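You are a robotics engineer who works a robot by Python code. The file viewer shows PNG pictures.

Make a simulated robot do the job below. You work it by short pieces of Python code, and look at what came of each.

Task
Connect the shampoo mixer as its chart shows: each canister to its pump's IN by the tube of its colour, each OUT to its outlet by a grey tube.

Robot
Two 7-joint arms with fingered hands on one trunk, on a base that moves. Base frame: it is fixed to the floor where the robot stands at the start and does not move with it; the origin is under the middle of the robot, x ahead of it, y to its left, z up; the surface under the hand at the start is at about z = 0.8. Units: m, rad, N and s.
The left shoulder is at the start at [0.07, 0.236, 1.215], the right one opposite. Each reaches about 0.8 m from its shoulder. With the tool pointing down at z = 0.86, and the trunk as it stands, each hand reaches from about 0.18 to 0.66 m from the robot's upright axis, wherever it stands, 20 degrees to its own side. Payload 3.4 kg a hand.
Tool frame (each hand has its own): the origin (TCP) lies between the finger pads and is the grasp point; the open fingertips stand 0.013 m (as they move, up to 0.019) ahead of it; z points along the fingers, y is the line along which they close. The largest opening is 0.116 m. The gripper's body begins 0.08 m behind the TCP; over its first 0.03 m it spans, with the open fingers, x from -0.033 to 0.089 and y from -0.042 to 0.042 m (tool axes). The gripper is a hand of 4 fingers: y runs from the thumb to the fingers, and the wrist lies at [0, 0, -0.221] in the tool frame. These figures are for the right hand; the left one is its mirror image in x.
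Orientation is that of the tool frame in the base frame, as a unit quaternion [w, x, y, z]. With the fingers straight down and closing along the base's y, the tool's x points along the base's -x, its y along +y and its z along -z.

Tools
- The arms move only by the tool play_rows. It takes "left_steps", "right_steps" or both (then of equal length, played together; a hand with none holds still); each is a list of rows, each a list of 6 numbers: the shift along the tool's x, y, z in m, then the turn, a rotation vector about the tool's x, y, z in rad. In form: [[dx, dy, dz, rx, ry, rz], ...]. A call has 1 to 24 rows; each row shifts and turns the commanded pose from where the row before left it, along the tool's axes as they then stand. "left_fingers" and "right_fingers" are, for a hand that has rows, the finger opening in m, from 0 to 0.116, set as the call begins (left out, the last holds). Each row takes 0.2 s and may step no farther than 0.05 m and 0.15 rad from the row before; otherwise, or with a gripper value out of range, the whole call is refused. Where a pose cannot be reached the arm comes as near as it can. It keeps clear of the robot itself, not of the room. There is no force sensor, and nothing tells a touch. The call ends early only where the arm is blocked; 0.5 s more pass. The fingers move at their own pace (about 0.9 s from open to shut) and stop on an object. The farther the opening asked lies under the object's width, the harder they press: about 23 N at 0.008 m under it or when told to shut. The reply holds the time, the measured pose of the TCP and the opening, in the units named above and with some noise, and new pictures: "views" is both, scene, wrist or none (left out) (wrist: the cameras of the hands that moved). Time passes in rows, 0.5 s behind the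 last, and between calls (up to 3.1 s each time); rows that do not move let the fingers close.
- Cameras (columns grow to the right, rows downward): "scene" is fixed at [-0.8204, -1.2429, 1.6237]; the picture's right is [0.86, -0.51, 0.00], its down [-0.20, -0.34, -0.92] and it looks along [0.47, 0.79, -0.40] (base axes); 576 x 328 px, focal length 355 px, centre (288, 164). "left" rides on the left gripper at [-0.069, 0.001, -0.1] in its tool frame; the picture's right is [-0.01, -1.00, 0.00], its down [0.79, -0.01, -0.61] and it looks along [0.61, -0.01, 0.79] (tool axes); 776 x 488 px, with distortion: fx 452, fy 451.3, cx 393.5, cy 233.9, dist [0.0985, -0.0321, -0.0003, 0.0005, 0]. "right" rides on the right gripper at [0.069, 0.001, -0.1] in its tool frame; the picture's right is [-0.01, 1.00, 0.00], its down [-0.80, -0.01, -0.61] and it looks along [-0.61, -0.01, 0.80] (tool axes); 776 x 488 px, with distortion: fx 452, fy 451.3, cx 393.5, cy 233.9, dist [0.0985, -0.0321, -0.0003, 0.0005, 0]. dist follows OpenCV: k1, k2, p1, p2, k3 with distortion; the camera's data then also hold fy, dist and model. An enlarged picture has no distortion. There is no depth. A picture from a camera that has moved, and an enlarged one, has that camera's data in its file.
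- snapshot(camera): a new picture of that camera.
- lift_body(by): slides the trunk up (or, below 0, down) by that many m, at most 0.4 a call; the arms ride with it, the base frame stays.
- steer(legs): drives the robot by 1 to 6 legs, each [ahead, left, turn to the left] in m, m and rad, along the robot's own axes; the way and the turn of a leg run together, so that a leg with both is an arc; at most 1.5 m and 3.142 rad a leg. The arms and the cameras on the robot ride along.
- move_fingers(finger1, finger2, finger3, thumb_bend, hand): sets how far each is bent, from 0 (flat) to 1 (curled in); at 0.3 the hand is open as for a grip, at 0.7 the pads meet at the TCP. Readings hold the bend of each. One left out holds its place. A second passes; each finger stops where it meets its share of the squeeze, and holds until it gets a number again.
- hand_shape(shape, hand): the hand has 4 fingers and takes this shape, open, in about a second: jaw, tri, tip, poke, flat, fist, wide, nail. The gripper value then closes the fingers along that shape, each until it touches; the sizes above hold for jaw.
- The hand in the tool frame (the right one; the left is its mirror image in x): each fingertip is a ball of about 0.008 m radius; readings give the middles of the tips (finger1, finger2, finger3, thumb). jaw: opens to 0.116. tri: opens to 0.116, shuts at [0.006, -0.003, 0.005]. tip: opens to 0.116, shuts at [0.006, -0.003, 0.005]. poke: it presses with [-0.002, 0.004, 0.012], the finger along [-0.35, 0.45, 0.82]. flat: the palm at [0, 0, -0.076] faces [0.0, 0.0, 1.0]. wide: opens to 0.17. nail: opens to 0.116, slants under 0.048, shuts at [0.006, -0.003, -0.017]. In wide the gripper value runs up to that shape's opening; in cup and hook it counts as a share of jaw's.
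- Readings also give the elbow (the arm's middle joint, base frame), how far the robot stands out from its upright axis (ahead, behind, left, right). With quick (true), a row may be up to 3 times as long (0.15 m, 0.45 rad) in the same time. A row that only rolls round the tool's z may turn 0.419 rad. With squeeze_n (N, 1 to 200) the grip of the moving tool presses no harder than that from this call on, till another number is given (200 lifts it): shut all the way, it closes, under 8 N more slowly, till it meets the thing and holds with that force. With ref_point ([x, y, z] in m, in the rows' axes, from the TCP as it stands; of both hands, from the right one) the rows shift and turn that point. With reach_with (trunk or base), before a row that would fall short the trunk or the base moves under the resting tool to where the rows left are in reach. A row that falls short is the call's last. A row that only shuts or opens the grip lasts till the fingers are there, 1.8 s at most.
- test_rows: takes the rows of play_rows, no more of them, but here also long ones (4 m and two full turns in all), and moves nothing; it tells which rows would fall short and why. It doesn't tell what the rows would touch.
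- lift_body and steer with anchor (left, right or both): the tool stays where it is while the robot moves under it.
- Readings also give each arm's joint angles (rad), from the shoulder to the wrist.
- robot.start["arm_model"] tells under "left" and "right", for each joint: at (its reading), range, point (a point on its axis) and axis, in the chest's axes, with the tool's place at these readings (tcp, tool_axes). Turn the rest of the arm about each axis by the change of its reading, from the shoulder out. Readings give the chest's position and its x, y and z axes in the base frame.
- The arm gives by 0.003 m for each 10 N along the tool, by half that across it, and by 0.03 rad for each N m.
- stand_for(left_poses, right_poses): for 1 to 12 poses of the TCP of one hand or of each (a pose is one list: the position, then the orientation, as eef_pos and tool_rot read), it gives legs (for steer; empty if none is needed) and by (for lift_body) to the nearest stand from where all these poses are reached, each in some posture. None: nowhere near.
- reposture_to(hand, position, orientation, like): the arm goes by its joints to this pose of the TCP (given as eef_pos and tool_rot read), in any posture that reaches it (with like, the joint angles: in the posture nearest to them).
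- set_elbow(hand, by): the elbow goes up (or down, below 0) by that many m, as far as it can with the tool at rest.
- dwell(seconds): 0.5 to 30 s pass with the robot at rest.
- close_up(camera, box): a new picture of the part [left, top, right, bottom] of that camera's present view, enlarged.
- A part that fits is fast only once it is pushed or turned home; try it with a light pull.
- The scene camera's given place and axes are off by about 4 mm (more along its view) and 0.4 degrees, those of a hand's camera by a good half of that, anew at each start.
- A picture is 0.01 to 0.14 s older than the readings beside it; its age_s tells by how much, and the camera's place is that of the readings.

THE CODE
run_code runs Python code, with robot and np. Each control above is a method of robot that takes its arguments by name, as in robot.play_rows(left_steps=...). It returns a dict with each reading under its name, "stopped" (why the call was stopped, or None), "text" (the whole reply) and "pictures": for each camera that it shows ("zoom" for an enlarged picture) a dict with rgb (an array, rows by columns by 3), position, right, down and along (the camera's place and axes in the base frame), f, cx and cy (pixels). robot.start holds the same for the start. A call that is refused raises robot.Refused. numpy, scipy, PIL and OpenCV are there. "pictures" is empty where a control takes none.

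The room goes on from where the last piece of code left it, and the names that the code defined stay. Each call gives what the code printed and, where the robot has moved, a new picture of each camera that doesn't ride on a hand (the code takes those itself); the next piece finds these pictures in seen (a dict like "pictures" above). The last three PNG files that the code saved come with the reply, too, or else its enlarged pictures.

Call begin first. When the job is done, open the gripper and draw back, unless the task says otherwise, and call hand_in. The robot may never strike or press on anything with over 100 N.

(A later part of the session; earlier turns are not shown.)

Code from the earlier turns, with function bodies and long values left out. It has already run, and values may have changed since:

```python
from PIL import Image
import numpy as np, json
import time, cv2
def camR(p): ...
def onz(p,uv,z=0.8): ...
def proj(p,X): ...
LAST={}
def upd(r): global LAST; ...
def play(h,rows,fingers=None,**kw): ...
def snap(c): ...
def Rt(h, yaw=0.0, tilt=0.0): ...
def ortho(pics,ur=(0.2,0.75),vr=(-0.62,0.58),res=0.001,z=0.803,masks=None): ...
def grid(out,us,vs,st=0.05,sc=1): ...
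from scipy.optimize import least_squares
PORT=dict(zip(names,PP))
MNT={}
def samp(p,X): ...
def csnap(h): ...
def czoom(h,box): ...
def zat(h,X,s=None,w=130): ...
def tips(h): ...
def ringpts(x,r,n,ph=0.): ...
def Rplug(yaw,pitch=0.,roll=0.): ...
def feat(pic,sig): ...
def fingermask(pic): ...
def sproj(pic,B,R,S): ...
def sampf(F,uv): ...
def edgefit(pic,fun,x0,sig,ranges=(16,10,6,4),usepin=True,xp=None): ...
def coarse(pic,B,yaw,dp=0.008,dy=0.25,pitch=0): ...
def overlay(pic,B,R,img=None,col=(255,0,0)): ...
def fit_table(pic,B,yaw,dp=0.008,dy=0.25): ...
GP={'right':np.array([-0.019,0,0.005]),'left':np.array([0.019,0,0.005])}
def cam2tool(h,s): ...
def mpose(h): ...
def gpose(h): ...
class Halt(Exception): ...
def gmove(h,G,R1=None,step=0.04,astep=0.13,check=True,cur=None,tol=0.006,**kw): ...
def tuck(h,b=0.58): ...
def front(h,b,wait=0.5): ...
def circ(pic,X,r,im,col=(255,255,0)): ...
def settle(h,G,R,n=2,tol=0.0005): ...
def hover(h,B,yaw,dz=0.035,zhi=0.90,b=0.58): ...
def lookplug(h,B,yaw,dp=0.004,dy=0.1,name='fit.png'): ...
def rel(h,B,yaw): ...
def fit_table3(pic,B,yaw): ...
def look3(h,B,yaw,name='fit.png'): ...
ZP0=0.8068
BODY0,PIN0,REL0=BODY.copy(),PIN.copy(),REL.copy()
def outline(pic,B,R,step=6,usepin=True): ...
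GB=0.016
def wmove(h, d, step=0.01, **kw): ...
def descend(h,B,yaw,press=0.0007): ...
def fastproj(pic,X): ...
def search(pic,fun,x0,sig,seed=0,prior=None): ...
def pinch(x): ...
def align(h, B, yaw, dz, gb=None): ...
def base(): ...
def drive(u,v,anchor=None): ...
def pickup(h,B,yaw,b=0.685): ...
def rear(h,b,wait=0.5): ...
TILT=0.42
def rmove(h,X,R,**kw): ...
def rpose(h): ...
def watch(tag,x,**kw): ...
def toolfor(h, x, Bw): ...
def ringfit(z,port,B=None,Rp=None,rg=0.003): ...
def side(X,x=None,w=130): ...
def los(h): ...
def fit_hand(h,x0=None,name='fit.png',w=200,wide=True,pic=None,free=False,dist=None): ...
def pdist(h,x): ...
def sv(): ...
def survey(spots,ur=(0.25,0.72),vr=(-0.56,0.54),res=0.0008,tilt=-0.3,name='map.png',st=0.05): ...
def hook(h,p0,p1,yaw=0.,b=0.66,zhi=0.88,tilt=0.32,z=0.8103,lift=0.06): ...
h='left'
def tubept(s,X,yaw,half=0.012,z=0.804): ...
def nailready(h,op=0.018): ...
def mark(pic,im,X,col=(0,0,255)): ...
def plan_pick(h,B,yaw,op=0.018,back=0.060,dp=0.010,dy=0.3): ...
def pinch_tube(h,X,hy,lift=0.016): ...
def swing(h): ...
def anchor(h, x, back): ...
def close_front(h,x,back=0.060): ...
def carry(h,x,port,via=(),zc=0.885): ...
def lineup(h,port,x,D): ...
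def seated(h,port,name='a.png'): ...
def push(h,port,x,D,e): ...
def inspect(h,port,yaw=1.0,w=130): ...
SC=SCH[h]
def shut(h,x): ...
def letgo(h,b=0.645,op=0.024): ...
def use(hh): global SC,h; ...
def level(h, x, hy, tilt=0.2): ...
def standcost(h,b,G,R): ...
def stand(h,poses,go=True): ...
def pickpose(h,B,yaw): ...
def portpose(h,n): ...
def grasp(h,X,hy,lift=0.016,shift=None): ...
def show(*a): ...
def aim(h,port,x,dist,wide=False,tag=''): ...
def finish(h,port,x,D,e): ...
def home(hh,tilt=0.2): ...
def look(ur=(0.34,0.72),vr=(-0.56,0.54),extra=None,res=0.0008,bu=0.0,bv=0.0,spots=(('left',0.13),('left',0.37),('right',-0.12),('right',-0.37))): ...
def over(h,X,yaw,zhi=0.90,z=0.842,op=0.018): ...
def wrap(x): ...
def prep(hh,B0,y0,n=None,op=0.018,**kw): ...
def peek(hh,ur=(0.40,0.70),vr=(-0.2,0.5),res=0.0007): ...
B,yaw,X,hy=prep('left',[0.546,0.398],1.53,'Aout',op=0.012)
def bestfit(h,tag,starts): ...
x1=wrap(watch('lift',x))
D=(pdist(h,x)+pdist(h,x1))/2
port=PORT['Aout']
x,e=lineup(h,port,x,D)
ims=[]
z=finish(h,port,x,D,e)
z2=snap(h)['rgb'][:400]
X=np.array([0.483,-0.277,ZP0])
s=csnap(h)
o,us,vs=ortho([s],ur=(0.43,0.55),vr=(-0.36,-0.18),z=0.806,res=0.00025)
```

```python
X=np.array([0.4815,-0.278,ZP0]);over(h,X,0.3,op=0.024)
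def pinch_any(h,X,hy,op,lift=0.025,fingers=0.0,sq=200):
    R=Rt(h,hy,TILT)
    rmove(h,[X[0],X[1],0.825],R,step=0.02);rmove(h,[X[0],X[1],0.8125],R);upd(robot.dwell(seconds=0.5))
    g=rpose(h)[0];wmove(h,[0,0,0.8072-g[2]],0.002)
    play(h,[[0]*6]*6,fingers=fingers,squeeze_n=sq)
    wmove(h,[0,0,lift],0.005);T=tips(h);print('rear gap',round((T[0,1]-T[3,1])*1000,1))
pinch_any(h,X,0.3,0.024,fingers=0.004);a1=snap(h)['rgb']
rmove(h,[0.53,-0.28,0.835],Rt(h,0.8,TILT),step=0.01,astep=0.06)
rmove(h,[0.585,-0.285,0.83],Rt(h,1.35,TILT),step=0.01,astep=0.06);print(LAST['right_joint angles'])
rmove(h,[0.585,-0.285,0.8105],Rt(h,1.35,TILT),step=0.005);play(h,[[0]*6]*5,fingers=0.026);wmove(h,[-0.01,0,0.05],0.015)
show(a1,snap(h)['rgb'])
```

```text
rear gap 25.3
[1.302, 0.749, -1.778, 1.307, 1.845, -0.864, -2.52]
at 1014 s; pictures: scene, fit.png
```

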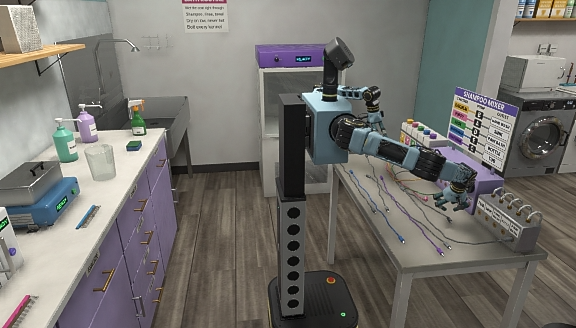

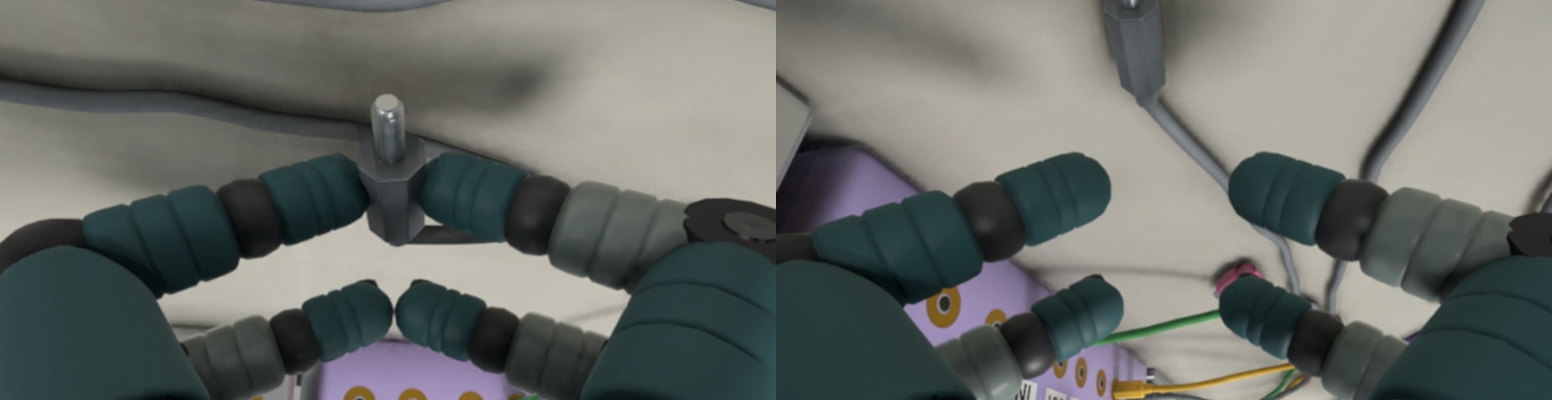

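```python
s=csnap(h);Bq=onz(s,(358,5),0.809);Jq=onz(s,(370,100),0.808);print(Bq,Jq,onz(s,(420,160),0.803))
d=Bq-Jq;y0=np.arctan2(d[1],d[0]);B0=Jq+0.034*d/np.linalg.norm(d)
B,yaw,X,hy=prep('right',B0,y0,'sink');print(LAST['right_joint angles'],X)
```

```text
[ 0.5829 -0.2961  0.809 ] [ 0.5891 -0.2634  0.808 ] [ 0.5799 -0.2227  0.803 ]
stand [ 0.004  0.08  -0.02 ] now 0.401
[ 0.0815 -0.0239  0.0003]
plug [ 0.5844 -0.297   0.8068] -1.729 [140.     0.97   0.97] tube offset -0.0064 0.022 hand yaw -1.585
[1.332, 0.508, -1.775, 1.312, 1.229, -1.573, 1.073] [ 0.5876 -0.2367  0.804 ]
at 1029 s; pictures: scene, fit.png
```

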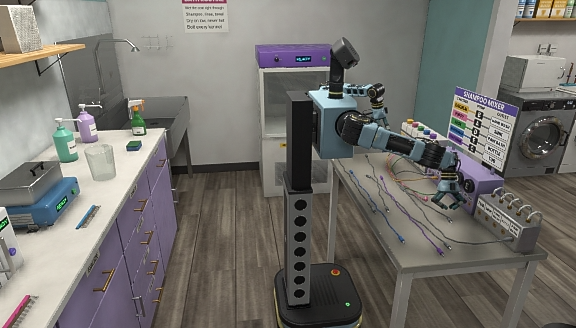

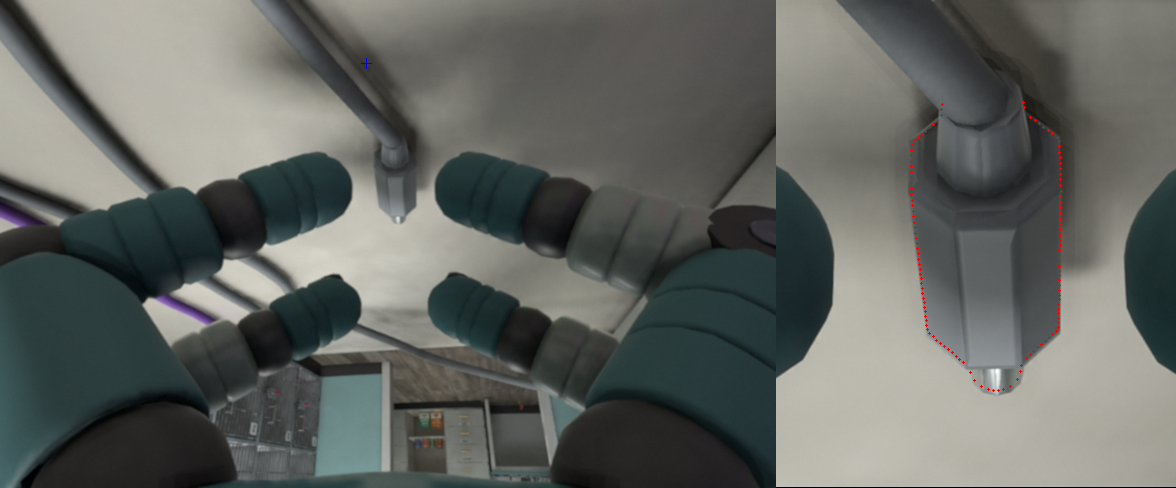

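```python
def tubearc(s,B,yaw,rad=0.026,span=1.3,z=0.8045):
    J=B-0.034*Rplug(yaw)[:,0];an=yaw+np.arange(-span-0.3,span+0.3,0.008);rs=rad+np.arange(-0.002,0.0021,0.001)
    Pn=np.stack([J[0]-rs[:,None]*np.cos(an),J[1]-rs[:,None]*np.sin(an),np.full((len(rs),len(an)),z)],-1)
    f=np.log(samp(s,Pn).astype(float)+8).mean(0);c=np.stack([f[:,0]-f[:,1],f[:,2]-f[:,1]],1)
    d=np.linalg.norm(c-np.median(c,0),axis=1);sm=np.convolve(d,np.ones(25)/25,'same')
    side=np.convolve(d,np.r_[np.ones(10),np.zeros(35),np.ones(10)]/20,'same');sc=(sm-side)*(np.abs(an-yaw)<=span);j=sc.argmax()
    return Pn[len(rs)//2,j],an[j],sc[j]
def plan_pick(h,B,yaw,op=0.018,dp=0.010,dy=0.3,span=0.9):
    B=np.array([B[0],B[1],ZP0]);over(h,B-0.06*Rplug(yaw)[:,0],yaw,op=op)
    s=csnap(h);z=zat(h,B-0.012*Rplug(yaw)[:,0],s,w=220);B,Rp,x,q=fit_table(z,B,yaw,dp,dy);yaw=x[2];a=Rplug(yaw)[:,0]
    X,an,sc=tubearc(s,B,yaw,span=span);d=B-GB*a-X;hy=np.arctan2(d[1],d[0]);hy=yaw+(hy-yaw+np.pi)%(2*np.pi)-np.pi
    print('plug',B,round(yaw,3),np.round(q,2),'tube dir',round(an,3),round(sc,3),'hand yaw',round(hy,3))
    im=s['rgb'].copy();mark(s,im,X,(255,0,0));show(im,overlay(z,B,Rp)[40:440,190:590])
    return B,yaw,X,hy
s=csnap(h);X,an,sc=tubearc(s,B,yaw);print(X,an,sc,proj(s,X))
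d=B-GB*Rplug(yaw)[:,0]-X;hy=(np.arctan2(d[1],d[0])+an)/2;print(hy)
assert abs(proj(s,X)[0,0]-325)<15
ims=[];x=grasp(h,X,hy);show(snap(h)['rgb'],*ims)
```

```text
[ 0.5791 -0.2397  0.8045] -1.1454673910596815 0.08942557851514601 [[337.5627  79.3919]]
-1.2641679874430185
down [-0.5  0.6  5.6] [ 0.0172 -0.0185 -0.0167 -0.0183]
rear gap 14.9 front gap 10.0 [ 0.5784 -0.24    0.8227]
front [-0.0191  0.0441  0.0032 -0.0187 -0.0442  0.0039]
hang [ 10.7  -8.  -11.3] [-0.039 -0.484  0.159] axis at pinch [-7.6 -5.7] [97.    0.02  1.  ]
at 1039 s; pictures: scene, fit.png
```

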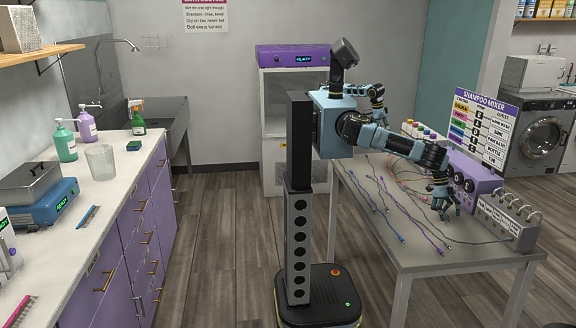

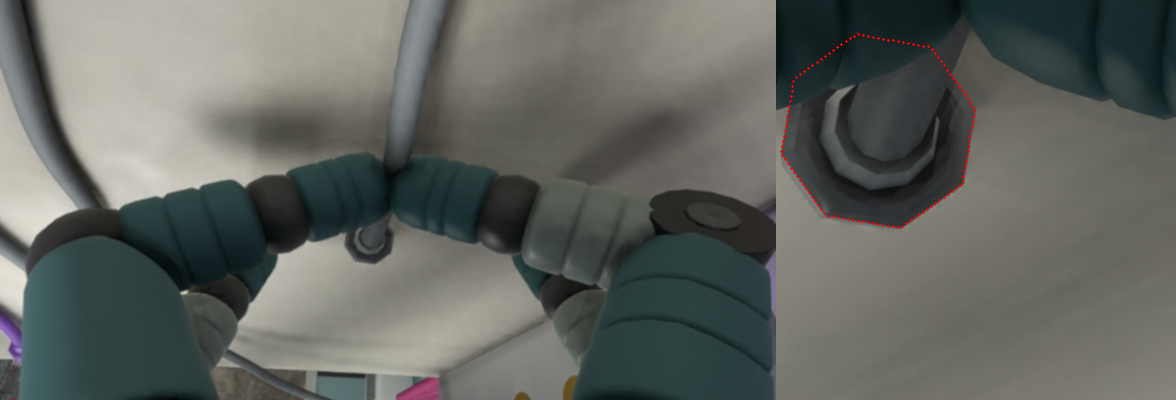

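```python
def level(h,x,hy,tilt=0.2,z0=0.8140):
    n=Rplug(hy)[:,1];g=gpose(h)[0]
    gmove(h,np.r_[(g+np.clip(x[3],-0.5,0.5)*0.032*n)[:2],z0],Rt(h,hy,tilt),step=0.004,astep=0.05)
    front(h,0.58,0.6);y=pinch(x)[1]
    x=bestfit(h,'tilted',[[0.015,y,-0.003,0.0,-0.18,x[5]],[0.015,y+0.003*np.sign(y),-0.002,0.2*np.sign(y),-0.08,0]])
    for i in range(4):
        off=pinch(x)[2];g=gpose(h)[0]
        if off>-0.0013 and x[4]>-0.15 or off>0.0015: break
        if g[2]>0.8116: wmove(h,[0,0,max(0.8106-g[2],-0.0025)],0.002)
        elif off<-0.0013:
            tilt-=0.08;gmove(h,np.r_[g[:2],0.8112],Rt(h,hy,tilt),astep=0.04)
        else: break
        x=bestfit(h,'low',[np.r_[x[0],x[1],x[2]+0.002,x[3],x[4]+0.06,x[5]]])
    return x
def secure(h,x):
    x=wrap(shut(h,np.r_[x[:3],0,x[4:]]));wmove(h,[0,0,0.02],0.007);x1=wrap(watch('lift',x));return x1,(pdist(h,x)+pdist(h,x1))/2
ims=[];x=level(h,x,hy);show(*ims[-4:])
```

```text
tilted [14.5 -7.2 -8.8] [ 0.128 -0.013  0.221] axis at pinch [-9.1 -8.6] [53.    0.55  0.96] Gz 0.8155
low [ 14.6  -9.5 -13.1] [-0.001 -0.014  0.357] axis at pinch [ -9.5 -12.9] [46.    0.92  0.78] Gz 0.8114
low [ 14.3  -9.6 -17.8] [-0.142 -0.191  0.274] axis at pinch [ -7.6 -15. ] [44.    0.39  0.93] Gz 0.812
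low [ 14.1  -9.5 -17.9] [-0.126 -0.222  0.318] axis at pinch [ -7.7 -14.7] [47.    0.63  0.87] Gz 0.8094
low [ 14.   -9.4 -18. ] [-0.097 -0.323  0.291] axis at pinch [ -8.  -13.3] [47.    0.62  0.89] Gz 0.8117
at 1045 s; pictures: scene, fit.png
```

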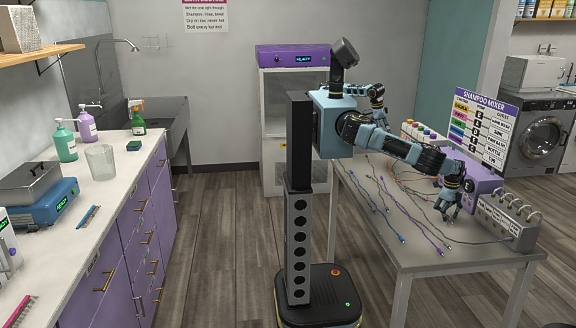

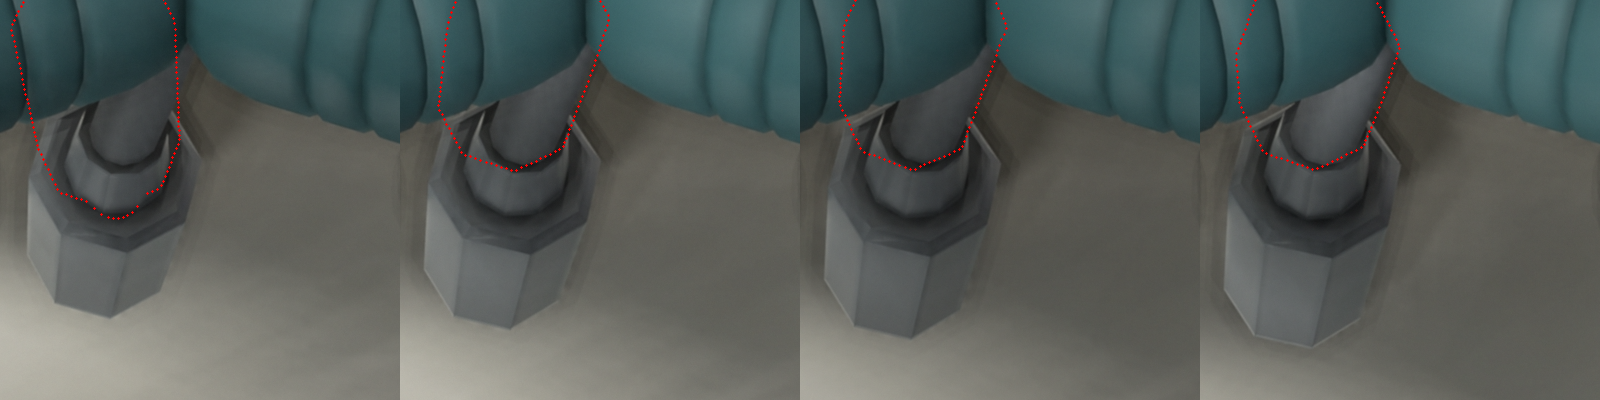

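```python
def inner(pic,B,R,step=6):
    # visible facet edges of the body
    M=BODY0*SC;cam=R.T@(pic['position']-B);S=[]
    vis=[np.dot(cam-M[i],np.r_[0,(M[i]+M[(i+1)%8])[1:]])/np.linalg.norm(cam)/0.014>0.08 for i in range(8)]
    E=[(i,i+8) for i in range(8) if vis[i] and vis[i-1]]+[(8+i,8+(i+1)%8) for i in range(8) if vis[i] and cam[0]<-0.026]
    for a,b in E:
        L=np.linalg.norm(np.diff(proj(pic,B+M[[a,b]]@R.T),axis=0));n=max(1,int(L/step))
        for t in (np.arange(n)+.5)/n: S.append(np.r_[M[a]*(1-t)+M[b]*t,M[b]-M[a],3])
    return np.array(S).reshape(-1,7)
def feat(pic,sig):
    f=np.log(cv2.GaussianBlur(pic['rgb'].astype(np.float32),(0,0),sig)+8)
    return np.stack([f[...,0]-f[...,1],f[...,2]-f[...,1],0.2*f.mean(2)],-1)
def search(pic,fun,x0,sig,seed=0,prior=None):
    pic['_R']=camR(pic);F=feat(pic,2.0);fm=fingermask(pic).astype(np.float32);rg=np.random.default_rng(seed)
    Lm=np.log(cv2.GaussianBlur(pic['rgb'].astype(np.float32).mean(2),(0,0),1.5)+8)
    mu=np.array(x0,float);C=np.diag(np.array(sig,float)**2);prior=np.array(sig)*2.0 if prior is None else prior
    for it in range(9):
        B,R=fun(mu);S1=outline(pic,B,R,6,False);S2=inner(pic,B,R,9);S=np.vstack([S1,S2]);_,n=sproj(pic,B,R,S);k1=len(S1)
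        Xs=rg.multivariate_normal(mu,C,700 if it<3 else 300);Xs[0]=mu
        BR=[fun(x) for x in Xs];W=np.array([b+S[:,:3]@r.T for b,r in BR]);Q=fastproj(pic,W);d=[7,6,5,4,3,3,3,2,2][it]
        Qa,Qb=Q+d*n,Q-d*n
        g=np.linalg.norm(sampf(F,Qa)-sampf(F,Qb),axis=2);m=np.maximum(sampf(fm,Qa),sampf(fm,Qb))
        v=np.sqrt(np.minimum(g,0.12))
        if len(S2): v[:,k1:]=0.6*np.sqrt(np.minimum(np.abs(sampf(Lm,Qa[:,k1:])-sampf(Lm,Qb[:,k1:])),0.15))
        sc=(v*(1-m)+0.10*m).mean(1)-0.004*(((Xs-x0)/prior)**2).sum(1)
        k=np.argsort(-sc)[:30 if it<3 else 20];mu=Xs[k].mean(0);C=np.cov(Xs[k].T)*1.3+np.diag((np.array(sig)*0.03)**2)
    return mu,sc[k[0]]
ims=[];x=bestfit(h,'now',[[0.015,-0.009,-0.001,-0.1,-0.05,0.1]])
g=gpose(h)[0];gmove(h,np.r_[g[:2],0.8125],Rt(h,hy,0.18),astep=0.05)
x=bestfit(h,'back',[[0.015,-0.009,-0.002,-0.1,-0.12,0.1]]);show(*ims[-4:])
```

```text
now [ 12.9 -10.2   2.5] [-0.132 -0.033  0.186] axis at pinch [-8.5  2.9] [138.     0.45   1.  ] Gz 0.8117
back [12.7 -9.7 -0.1] [-0.116 -0.116  0.221] axis at pinch [-8.3  1.4] [126.     0.03   1.  ] Gz 0.8119
at 1047 s; pictures: scene, fit.png
```

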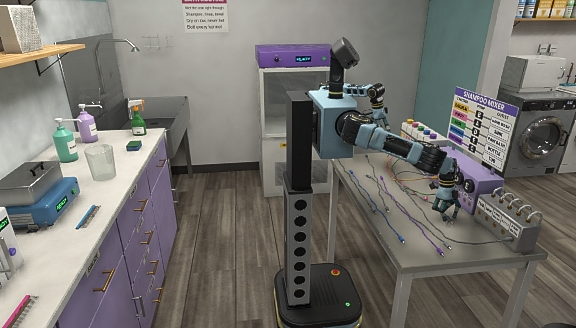

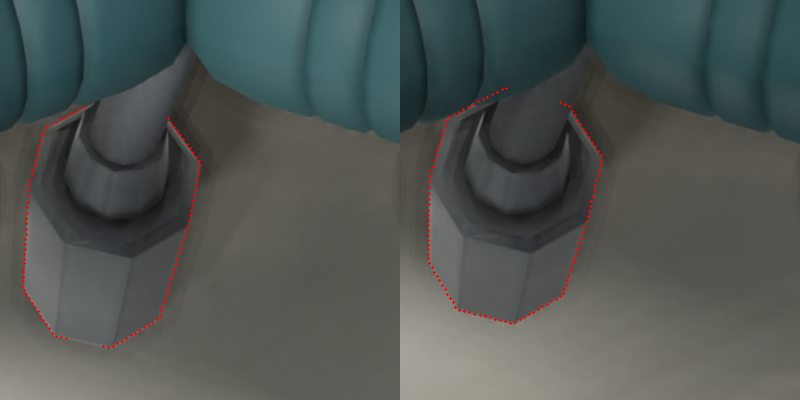

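```python
ims=[];wmove(h,-0.005*Rplug(hy)[:,1],0.003);x,D=secure(h,x)
port=PORT['sink'];carry(h,x,port,[([0.615,-0.32,0.87],-0.6)],zc=0.86)
x,e=lineup(h,port,x,D);show(snap(h)['rgb'],ims[1],ims[-1])
```

```text
shut 1052.1 B [11.8  2.4 -1.2] ypr [ 0.235 -0.154 -0.194] axis at pinch [-0.5  0.7] [88.    0.09  1.  ] [ 0.0117  0.0048 -0.0151  0.006 ]
rear gap 14.9
lift 1053.2 B [12.4  2.4 -1.8] ypr [ 0.252 -0.167 -0.173] axis at pinch [-0.8  0.4] [84.    0.29  0.99] [ 0.0117  0.0048 -0.0151  0.006 ]
far | tip -14.8 -2.3 -0.6 | ring 0.8 1.3 n 44 | B 12.3 1.6 -1.7 0.18 -0.20 -0.07 | fit 92 0.51 0.92
mid | tip -10.2 0.4 -0.7 | ring -0.0 -0.7 n 52 | B 12.3 1.5 -1.7 0.18 -0.20 -0.10 | fit 90 0.55 0.98
near | tip -4.6 1.7 1.8 | ring -1.1 0.5 n 48 | B 12.4 2.2 -1.1 0.21 -0.16 -0.09 | fit 91 0.46 0.90
near | tip -3.3 -1.6 -1.3 | ring 0.0 0.2 n 47 | B 12.3 1.5 -1.7 0.18 -0.20 -0.09 | fit 91 0.55 0.95
near | tip -4.5 -0.4 0.2 | ring -0.0 0.5 n 47 | B 12.3 1.4 -1.7 0.17 -0.20 -0.10 | fit 89 0.58 0.97
at 1065 s; pictures: scene, fit.png
```

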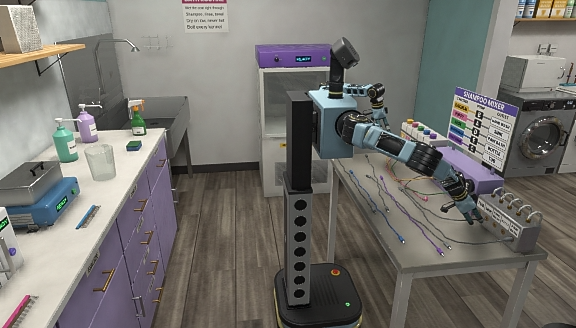

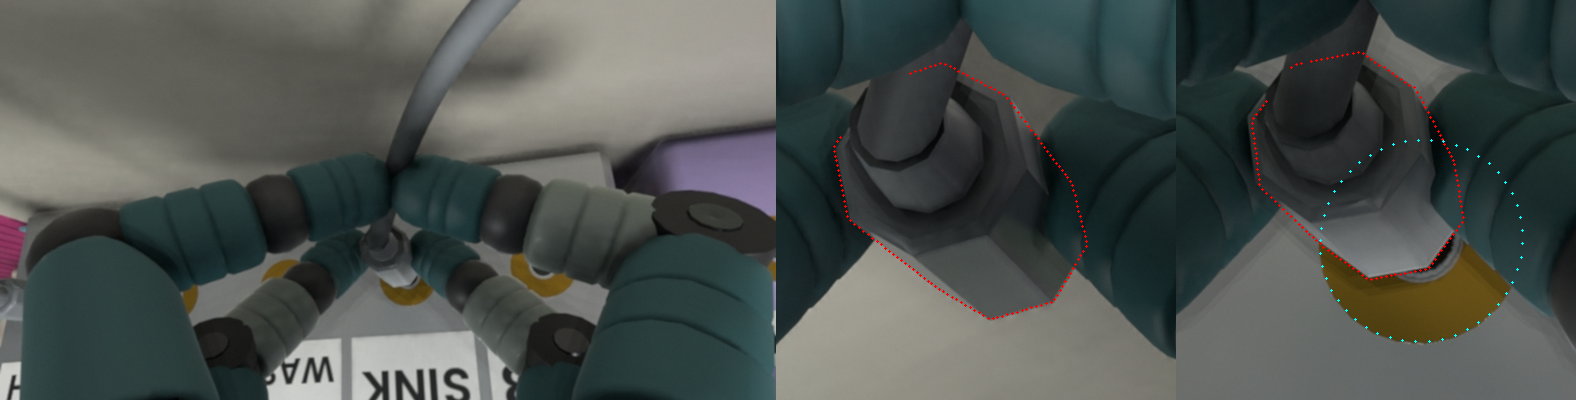

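```python
def edgefit(pic,fun,x0,sig,ranges=(16,10,6,4),usepin=True,xp=None):
    x=np.array(x0,float);xp=x.copy() if xp is None else np.array(xp,float);sig=np.array(sig,float);fm=fingermask(pic);F=feat(pic,1.5)
    for rg in ranges:
        B,R=fun(x);S=np.vstack([outline(pic,B,R,4,usepin),inner(pic,B,R,5)]);uv,n=sproj(pic,B,R,S)
        ts=np.arange(-rg-1,rg+1.01,0.5);Q=uv[:,None]+ts[None,:,None]*n[:,None]
        V=sampf(F,Q);g=np.linalg.norm(V[:,4:]-V[:,:-4],axis=2);tt=ts[2:-2]
        bad=sampf(fm.astype(np.float32),Q)[:,2:-2]>0.1;g[bad]=0
        j=(g*np.exp(-0.5*(tt/rg)**2)).argmax(1);gm=g[np.arange(len(j)),j];H,W=fm.shape;inn=S[:,6]==3
        ok=(gm>np.where(inn,0.006,0.010))&~bad[:,len(tt)//2]&(uv[:,0]>2)&(uv[:,0]<W-2)&(uv[:,1]>2)&(uv[:,1]<H-2)
        E=(uv+tt[j][:,None]*n)[ok];S=S[ok];n=n[ok];w=np.minimum(gm[ok]/np.where(inn[ok],0.025,0.035),np.where(inn[ok],0.6,1))
        def rs(x):
            B,R=fun(x);d=((proj(pic,B+S[:,:3]@R.T)-E)*n).sum(1);c=max(1.5,rg/3)
            return np.r_[w*np.sign(d)*c*np.sqrt(np.log1p((d/c)**2))/3,(x-xp)/sig]
        x=least_squares(rs,x,x_scale=sig).x
    B,R=fun(x);d=((proj(pic,B+S[:,:3]@R.T)-E)*n).sum(1)
    return x,(len(d),float(np.median(np.abs(d))),float((np.abs(d)<2.5).mean()))
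def overlay(pic,B,R,img=None,col=(255,0,0)):
    im=(pic['rgb'] if img is None else img).copy();im=(255*(im/255.)**0.75).astype(np.uint8)
    for S,c in ((outline(pic,B,R,6),col),(inner(pic,B,R,10),(255,255,0))):
        if len(S):
            for q in sproj(pic,B,R,S)[0]: cv2.circle(im,(int(round(q[0])),int(round(q[1]))),1,c,-1)
    return im
ims=[]
aim(h,port,x,D,False,'a');aim(h,port,np.array([0.0124,0.0022,-0.0011,0.21,-0.16,-0.09]),D,False,'b');x,c,tip,a,cur=aim(h,port,np.array([0.0124,0.0022,-0.0015,0.23,-0.18,-0.15]),D,True,'c')
show(*ims)
```

```text
a | tip -4.6 -0.1 0.4 | ring 0.0 0.5 n 47 | B 12.3 1.5 -1.6 0.19 -0.18 -0.09 | fit 125 0.44 0.97
b | tip -4.4 1.9 2.2 | ring 0.0 0.5 n 47 | B 12.5 2.8 -0.6 0.24 -0.14 -0.08 | fit 145 0.51 0.92
c | tip -4.4 1.9 2.2 | ring 0.0 0.5 n 47 | B 12.5 2.8 -0.6 0.24 -0.14 -0.08 | fit 142 0.43 0.94
at 1065 s; pictures: fit.png
```

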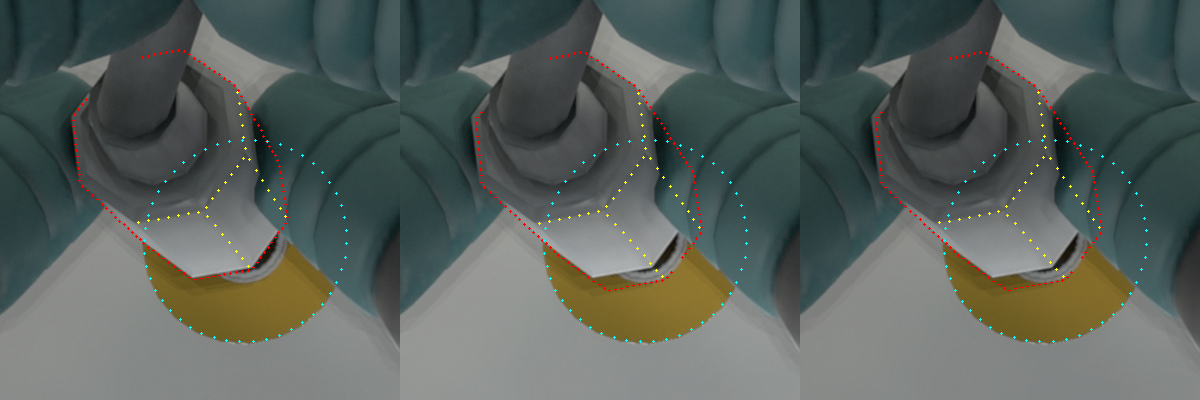

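```python
def fit_hand(h,x0=None,name='fit.png',w=200,wide=True,pic=None,free=False,dist=None):
    s=csnap(h);p,R=cam2tool(h,s);G=p+R@GP[h];Fr=R@Rt(h,0,TILT).T
    z=pic or zat(h,G+Fr@np.array([0.002,0,0]),s,w=w);C=los(h)
    def fix(x):
        if dist is None: return x
        m=x[:3]-0.013*Rplug(*x[3:6])[:,0];d=m-C;return np.r_[x[:3]+d*(dist/np.linalg.norm(d)-1),x[3:]]
    def fun(x):
        x=fix(x);return G+Fr@x[:3],Fr@Rplug(*x[3:6])
    x0=np.array([GB,0,-0.002,0,0,0] if x0 is None else x0,float)
    xs=x0
    if wide:
        f2=lambda y:fun(np.r_[y[:3]+GB*Rplug(*y[3:6])[:,0],y[3:6]])
        y0=np.r_[x0[:3]-GB*Rplug(*x0[3:6])[:,0],x0[3:6]]
        if not free and dist is None: y0[1]=tips(h)[1:3,1].mean()*(1 if h=='right' else -1)
        sg=[.001,.003,.003,.1,.1,.12] if free else ([.001,.001,.0012,.07,.06,.12] if dist is None else [.0005,.0005,.0005,.04,.04,.06])
        c=[search(z,f2,np.r_[y0[:5],y0[5]+dr],sg,seed=i) for i,dr in enumerate((-0.2,0,0.2) if dist is None else (0,0))]
        y=max(c,key=lambda t:t[1])[0];xs=np.r_[y[:3]+GB*Rplug(*y[3:6])[:,0],y[3:6]]
    x,q=edgefit(z,fun,xs,(.002,.002,.002,.1,.1,.2),(8,6,5,4,4,3) if dist is None else (6,4,4,3),usepin=False);x=fix(x)
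    B,Rp=fun(x);im=overlay(z,B,Rp)
    if name: Image.fromarray(im).save(name)
    return x,q,im,z
ims=[];x,c,tip,a,cur=aim(h,port,np.array([0.0123,0.0015,-0.0016,0.19,-0.18,-0.09]),D,False,'a');e=tip-c
z=finish(h,port,x,D,e);z2=snap(h)['rgb'][:400];z3=ims[-1][:400]
P=look(extra=np.hstack([z3,z,z2]))
```

```text
a | tip -4.6 -0.1 0.4 | ring 0.0 0.5 n 47 | B 12.3 1.5 -1.6 0.19 -0.18 -0.09 | fit 128 0.48 0.98
in 4 | tip 3.0 0.3 0.8 | ring 0.6 0.6 n 47 | B 12.3 1.6 -1.5 0.20 -0.17 -0.08 | fit 133 0.41 0.98
in 9 | tip 7.5 0.1 0.7 | ring 0.7 0.2 n 45 | B 12.2 1.6 -1.7 0.21 -0.18 -0.07 | fit 138 0.27 0.99
in 15 | tip 10.8 -1.2 0.1 | ring 0.2 0.1 n 41 | B 12.3 0.7 -1.9 0.17 -0.22 -0.13 | fit 121 0.77 0.93
in 19 | tip 15.9 -1.3 0.9 | ring 0.6 0.1 n 40 | B 12.5 0.5 -1.4 0.14 -0.19 -0.18 | fit 109 1.06 0.91
in 22 | tip 17.0 1.1 0.2 | ring 0.5 0.3 n 39 | B 12.2 1.3 -1.8 0.20 -0.20 -0.13 | fit 101 0.95 0.86
pull | tip 14.9 1.3 -0.9 | ring -1.0 1.4 n 41 | B 12.0 1.7 -2.5 0.22 -0.24 -0.04 | fit 102 0.94 0.83
home | tip 16.2 0.6 -1.7 | ring 0.3 0.1 n 40 | B 11.9 1.2 -2.8 0.21 -0.26 -0.11 | fit 96 1.03 0.86
in: True
open 0 [ 0.0196 -0.0169  0.0202 -0.0174 -0.02   -0.0177 -0.0195 -0.0177]
at 1091 s; pictures: scene, a.png, map.png
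```

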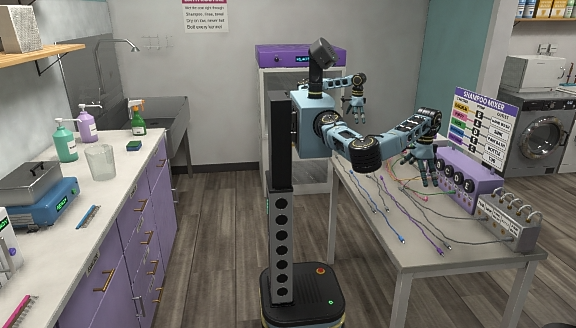

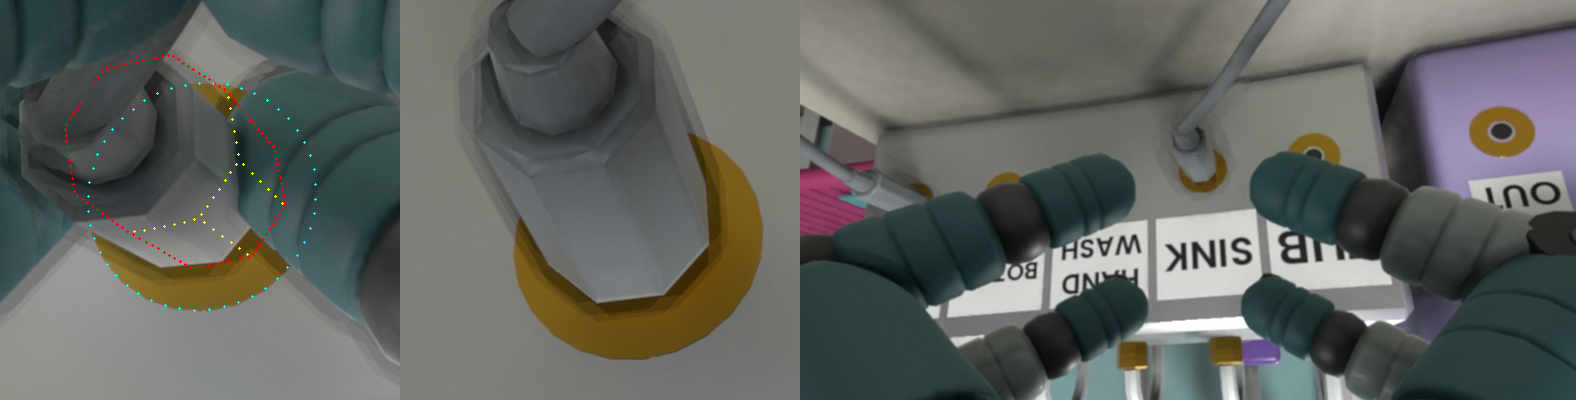

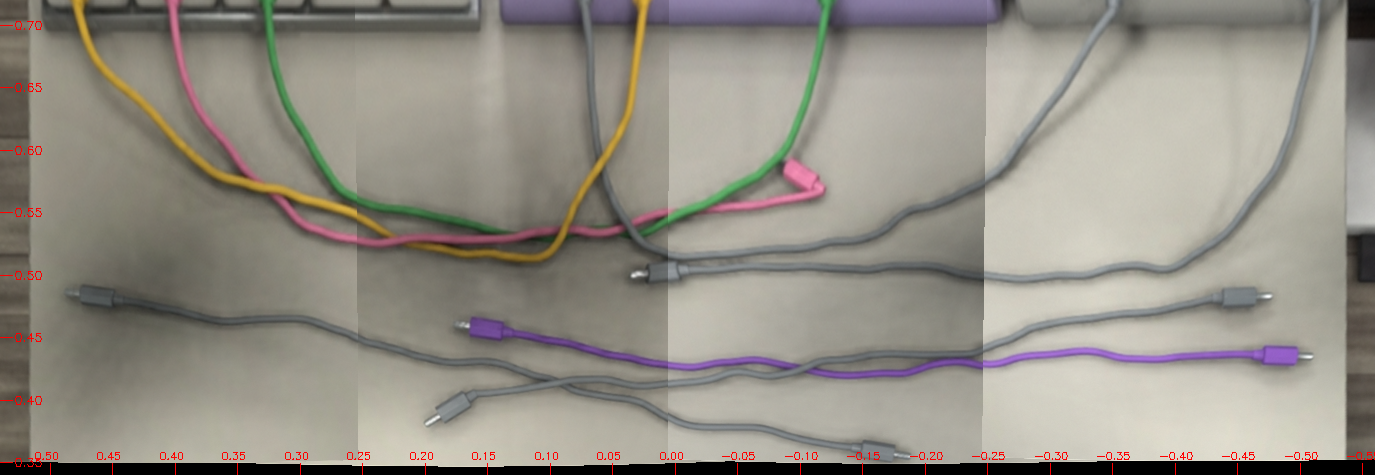

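```python
def seatview(h,n,yaw,d=0.27,tilt=0.45,px=(393,95)):
    R=Rt(h,yaw,tilt);dc=np.array([(px[0]-393.5)/452,(px[1]-233.9)/451.3,1]);dc/=np.linalg.norm(dc)
    cam=PORT[n]+[-0.008,0,0]-d*(R@MNT[h][1]@dc);G=cam-R@MNT[h][0]+R@GP[h];gmove(h,G,R);return G
def seat(h,n,w=130):
    port=PORT[n];z=zat(h,port+[-0.012,0,0],w=w)
    c,qq=ringfit(z,port,port,np.eye(3));c=port if c is None else c
    best=None
    for r0 in (-0.26,0,0.26):
        fun=lambda y:(c+np.array([y[0],y[1],y[2]]),Rplug(y[3],y[4],y[5]))
        y,sc=search(z,fun,np.array([0.,0,0,0,0,r0]),[.002,.0001,.0001,.01,.01,.12])
        if best is None or sc>best[1]: best=(y,sc)
    y,q=edgefit(z,fun,best[0],[.003,.0001,.0001,.02,.02,.2],(5,4,3),usepin=False,xp=np.r_[best[0][0],0,0,0,0,best[0][5]])
    print(n,'face offset mm %.1f'%(y[0]*1000),'yaw,pitch',np.round(y[3:5],2),'ring n',qq[0],np.round((c-port)[1:]*1000,1),np.round(q,2))
    return z['rgb'][60:420,208:568],overlay(z,*fun(y))[60:420,208:568]
use('right');home('right');drive(0.06,-0.04);nailready(h,0.03);out=[]
for n,yw in (('sink',-0.9),('pawbath',-0.9),('Din',0.9),('Bin',0.9)):
    seatview(h,n,yw);out.append(seat(h,n))
Image.fromarray(np.vstack([np.hstack([o[0] for o in out]),np.hstack([o[1] for o in out])])).save('a.png')
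```

```text
sink face offset mm -4.0 yaw,pitch [0.04 0.01] ring n 76 [1.5 0.7] [326.     0.5    0.99]
pawbath face offset mm 0.1 yaw,pitch [0.02 0.02] ring n 76 [1.2 2. ] [330.    0.5   1. ]
Din face offset mm 0.0 yaw,pitch [-0.01  0.01] ring n 73 [0.8 1. ] [326.     0.56   0.98]
Bin face offset mm -0.5 yaw,pitch [-0.01  0.01] ring n 74 [0.7 1. ] [321.     0.41   0.99]
at 1106 s; pictures: scene, a.png
```

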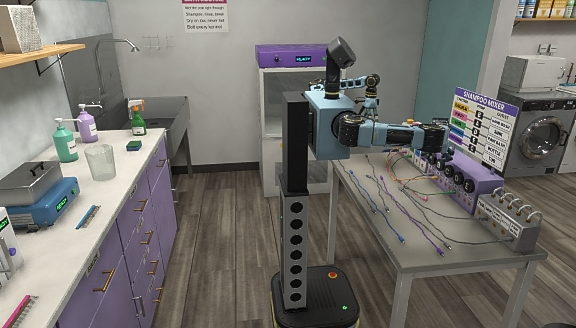

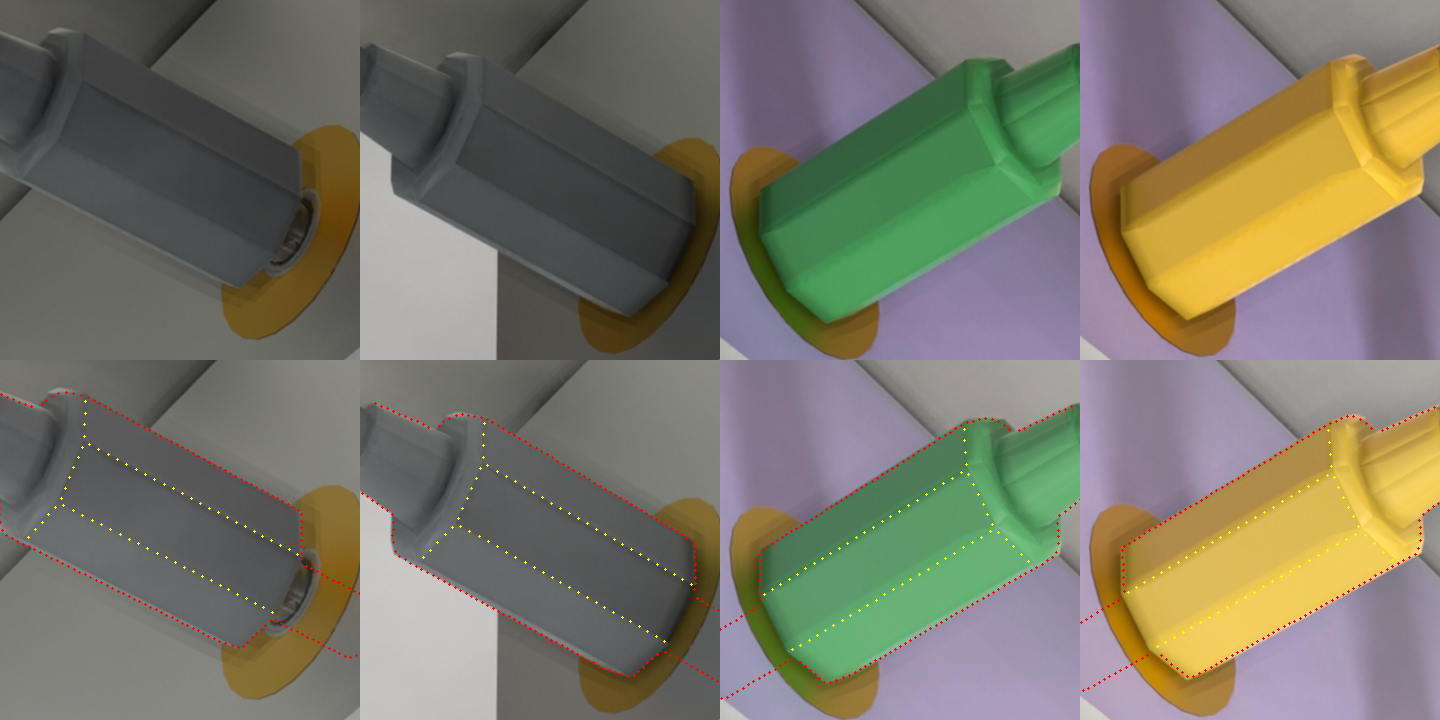

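```python
def repush(h,n,gap,tilt=0.34,gb=0.018,b=0.6):
    port=PORT[n];R=Rt(h,0,tilt)
    gmove(h,port+[-0.09,0,0.08],R);tuck(h,0.5);front(h,b,0.8)
    G=port+[-gap-gb,0,0];gmove(h,G+[-0.012,0,0.03],R);gmove(h,G+[0,0,0.006],R,step=0.01)
    for i in range(2):
        x=bestfit(h,'over',[[gb,0,-0.006 if i==0 else 0,0,TILT-tilt,0]]);g,Rg=gpose(h);Fr=Rg@Rt(h,0,TILT).T
        d=Fr@(x[:3]-gb*Rplug(*x[3:6])[:,0]);wmove(h,[0,d[1],d[2]],0.004)
    front(h,0.72,1.5);x=watch('shut',np.r_[x[0],0,0.001,x[3:]]);D=pdist(h,x)
    x,c,tip,a,cur=aim(h,port,x,D,False,'start')
    for d in (gap+0.002,0.003,0.002):
        wmove(h,[d,0,0],0.0025);x,c,tip,a,cur=aim(h,port,x,D,False,'push')
    wmove(h,[-0.006,0,0],0.003);x,c,tip,a,cur=aim(h,port,x,D,False,'ease')
    front(h,0.63,0.5);play(h,[[0,0,-0.01,0,0,0]]*4);wmove(h,[-0.03,0,0.03],0.02)
ims=[];repush(h,'sink',0.004);nailready(h,0.03);seatview(h,'sink',-0.9);o=seat(h,'sink');show(ims[1],ims[-2],o[0],o[1])
```

```text
over [18.2 -1.9 -2.5] [ 0.023  0.089 -0.004] axis at pinch [-2.4 -4.1] [216.     0.52   0.99] Gz 0.8499
over [17.1  0.6  1.7] [0.023 0.085 0.005] axis at pinch [0.2 0.2] [218.     0.5    0.97] Gz 0.8459
shut 1123.3 B [16.8  0.3  1.7] ypr [0.011 0.107 0.003] axis at pinch [ 0.2 -0.1] [183.     0.57   0.98] [ 0.0126  0.0053 -0.0133  0.0056]
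start | tip 8.3 0.0 1.2 | ring 0.7 0.4 n 67 | B 16.8 0.3 1.7 0.01 0.11 0.00 | fit 164 0.57 0.99
push | tip 11.7 0.0 1.3 | ring -0.2 0.8 n 61 | B 16.9 0.4 2.0 0.01 0.12 0.00 | fit 170 0.56 0.95
push | tip 14.3 0.2 -0.4 | ring 0.9 0.4 n 54 | B 16.7 0.4 0.8 0.01 0.07 0.02 | fit 151 0.86 0.91
push | tip 16.2 0.2 -1.9 | ring 0.6 0.4 n 50 | B 16.6 0.5 0.0 0.01 0.04 0.01 | fit 144 0.90 0.86
ease | tip 14.6 0.7 -2.7 | ring -0.3 1.6 n 54 | B 16.4 0.6 -0.5 0.02 0.02 0.05 | fit 134 1.01 0.81
sink face offset mm -4.2 yaw,pitch [-0.    0.02] ring n 76 [0.1 0.5] [316.     0.49   0.96]
at 1135 s; pictures: scene, fit.png
```

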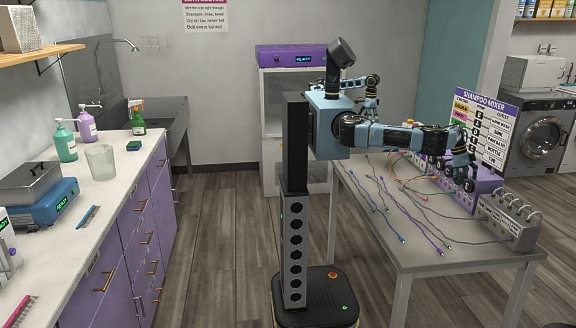

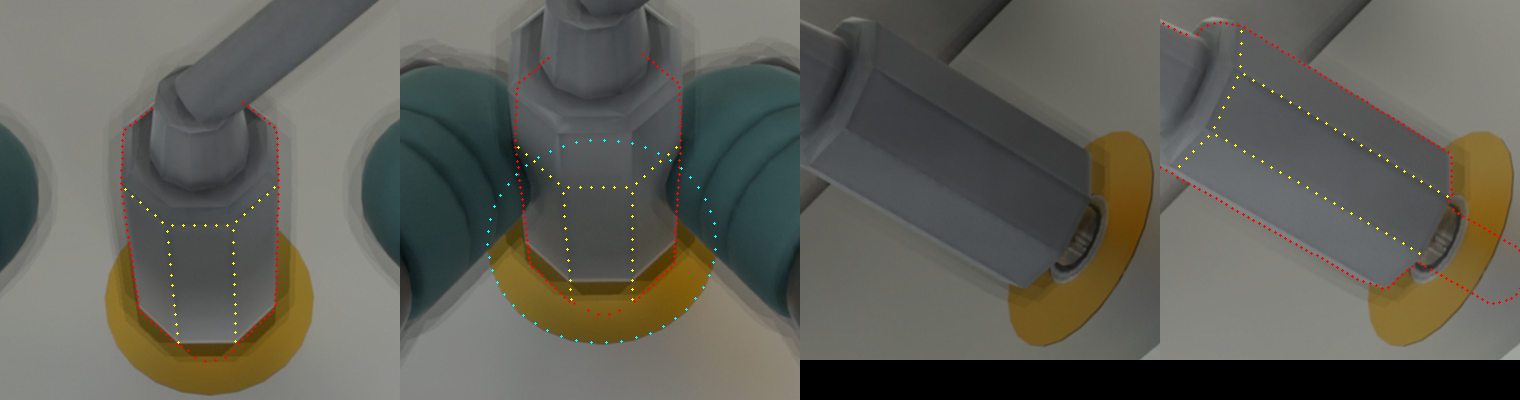

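```python
def shove(h,n,gap,tilt=0.34,b=0.62,over=0.007):
    port=PORT[n];R=Rt(h,0,tilt);gb=0.035
    gmove(h,port+[-0.10,0,0.08],R);tuck(h,0.5);front(h,b,0.8)
    G=port+[-gap-gb,0,0];gmove(h,G+[-0.004,0,0.03],R);gmove(h,G+[0,0,0.006],R,step=0.01)
    for i in range(2):
        x=bestfit(h,'over',[[gb,0,(-0.006 if i==0 else 0)+gb*(TILT-tilt),0,TILT-tilt,0]]);g,Rg=gpose(h);Fr=Rg@Rt(h,0,TILT).T
        c,qq=ringfit(zat(h,port,w=200),port,g+Fr@x[:3],Fr@Rplug(*x[3:6]));c=port if c is None else c
        d=c+[-gap-gb,0,0]-g;print(' move',np.round(d*1000,1));wmove(h,d,0.004)
    print(front(h,0.72,1.2).ravel());ims.append(zat(h,port+[-0.02,0,0],w=220)['rgb'][40:440,190:590]);u0=gpose(h)[0][0]
    for d in (gap+0.003,over-0.002,0.002):
        wmove(h,[d,0,0],0.002);print(' advanced %.1f'%((gpose(h)[0][0]-u0)*1000),'G to face %.1f'%((port[0]-gpose(h)[0][0])*1000),tips(h)[1:3].ravel())
    ims.append(zat(h,port+[-0.02,0,0],w=220)['rgb'][40:440,190:590])
    wmove(h,[-over-0.001,0,0],0.003)
    front(h,0.63,0.5);play(h,[[0,0,-0.01,0,0,0]]*4);wmove(h,[-0.03,0,0.03],0.02)
ims=[];shove(h,'sink',0.004);nailready(h,0.03);seatview(h,'sink',-0.9);o=seat(h,'sink');show(ims[-2],ims[-1],o[0],o[1])
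```

```text
over [33.6  0.9 -1.3] [-0.002  0.131  0.015] axis at pinch [ 1.  -5.7] [190.     0.51   0.98] Gz 0.8509
 move [-0.4  1.1 -4.7]
over [33.5 -1.   3.3] [0.002 0.132 0.072] axis at pinch [-1.  -1.2] [185.     0.62   0.95] Gz 0.845
 move [-0.1 -0.9 -0.2]
[-0.0194  0.0092  0.0032 -0.019  -0.0098  0.0046]
 advanced 4.1 G to face 34.4 [-0.0194  0.0092  0.0032 -0.019  -0.0098  0.004 ]
 advanced 7.4 G to face 31.0 [-0.0186  0.0099  0.0043 -0.019  -0.0098  0.004 ]
 advanced 7.8 G to face 30.6 [-0.0188  0.0091  0.0045 -0.0188 -0.0085  0.0038]
sink face offset mm 0.1 yaw,pitch [0.02 0.02] ring n 74 [-0.1  1.3] [320.     0.49   0.99]
at 1166 s; pictures: scene, fit.png
```

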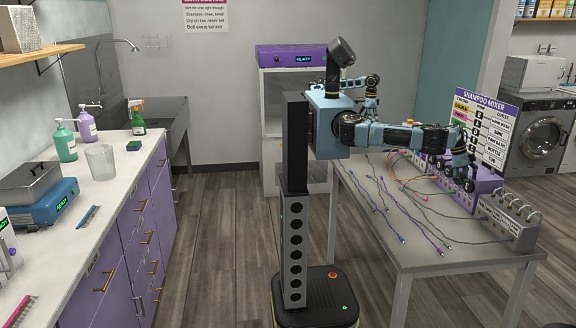

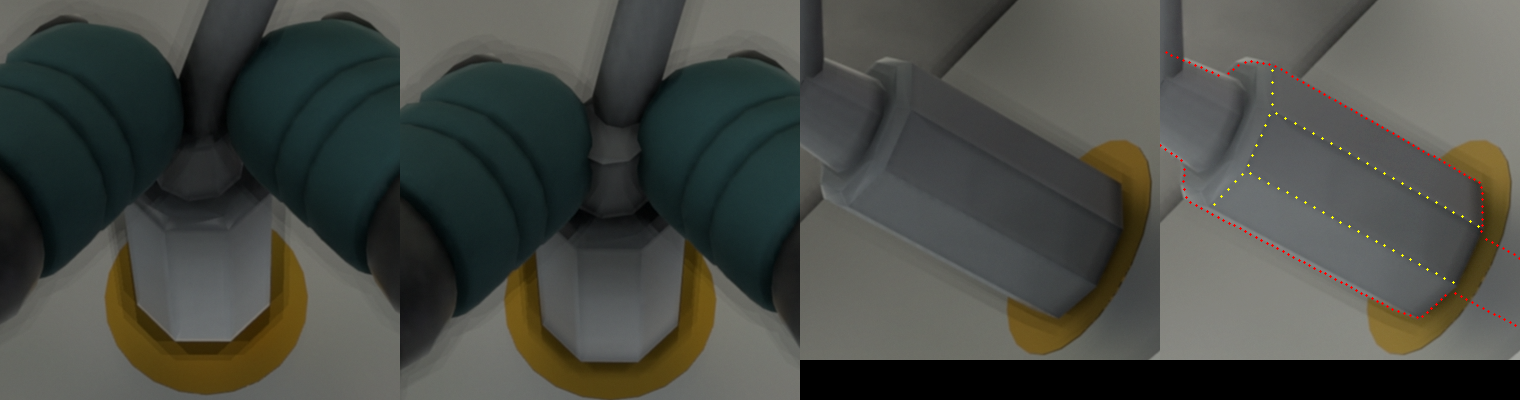

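```python
gmove(h,[0.50,-0.10,0.93],Rt(h,0,0.3))
a=hook(h,(0.5165,-0.105),(0.472,-0.105),b=0.685)
home('right');use('left');home('left');upd(robot.hand_shape(shape='wide',hand='left'));gmove('left',[0.42,0.04,1.0],Rt('left',0,0.0))
Image.fromarray(peek('left',ur=(0.38,0.62),vr=(-0.2,0.25),res=0.0005)).save('map.png')
```

```text
down [ 0.5174 -0.1046  0.811 ] [-0.0193  0.0109  0.0053 -0.0188 -0.0113  0.0051]
at 1193 s; pictures: scene, map.png
```

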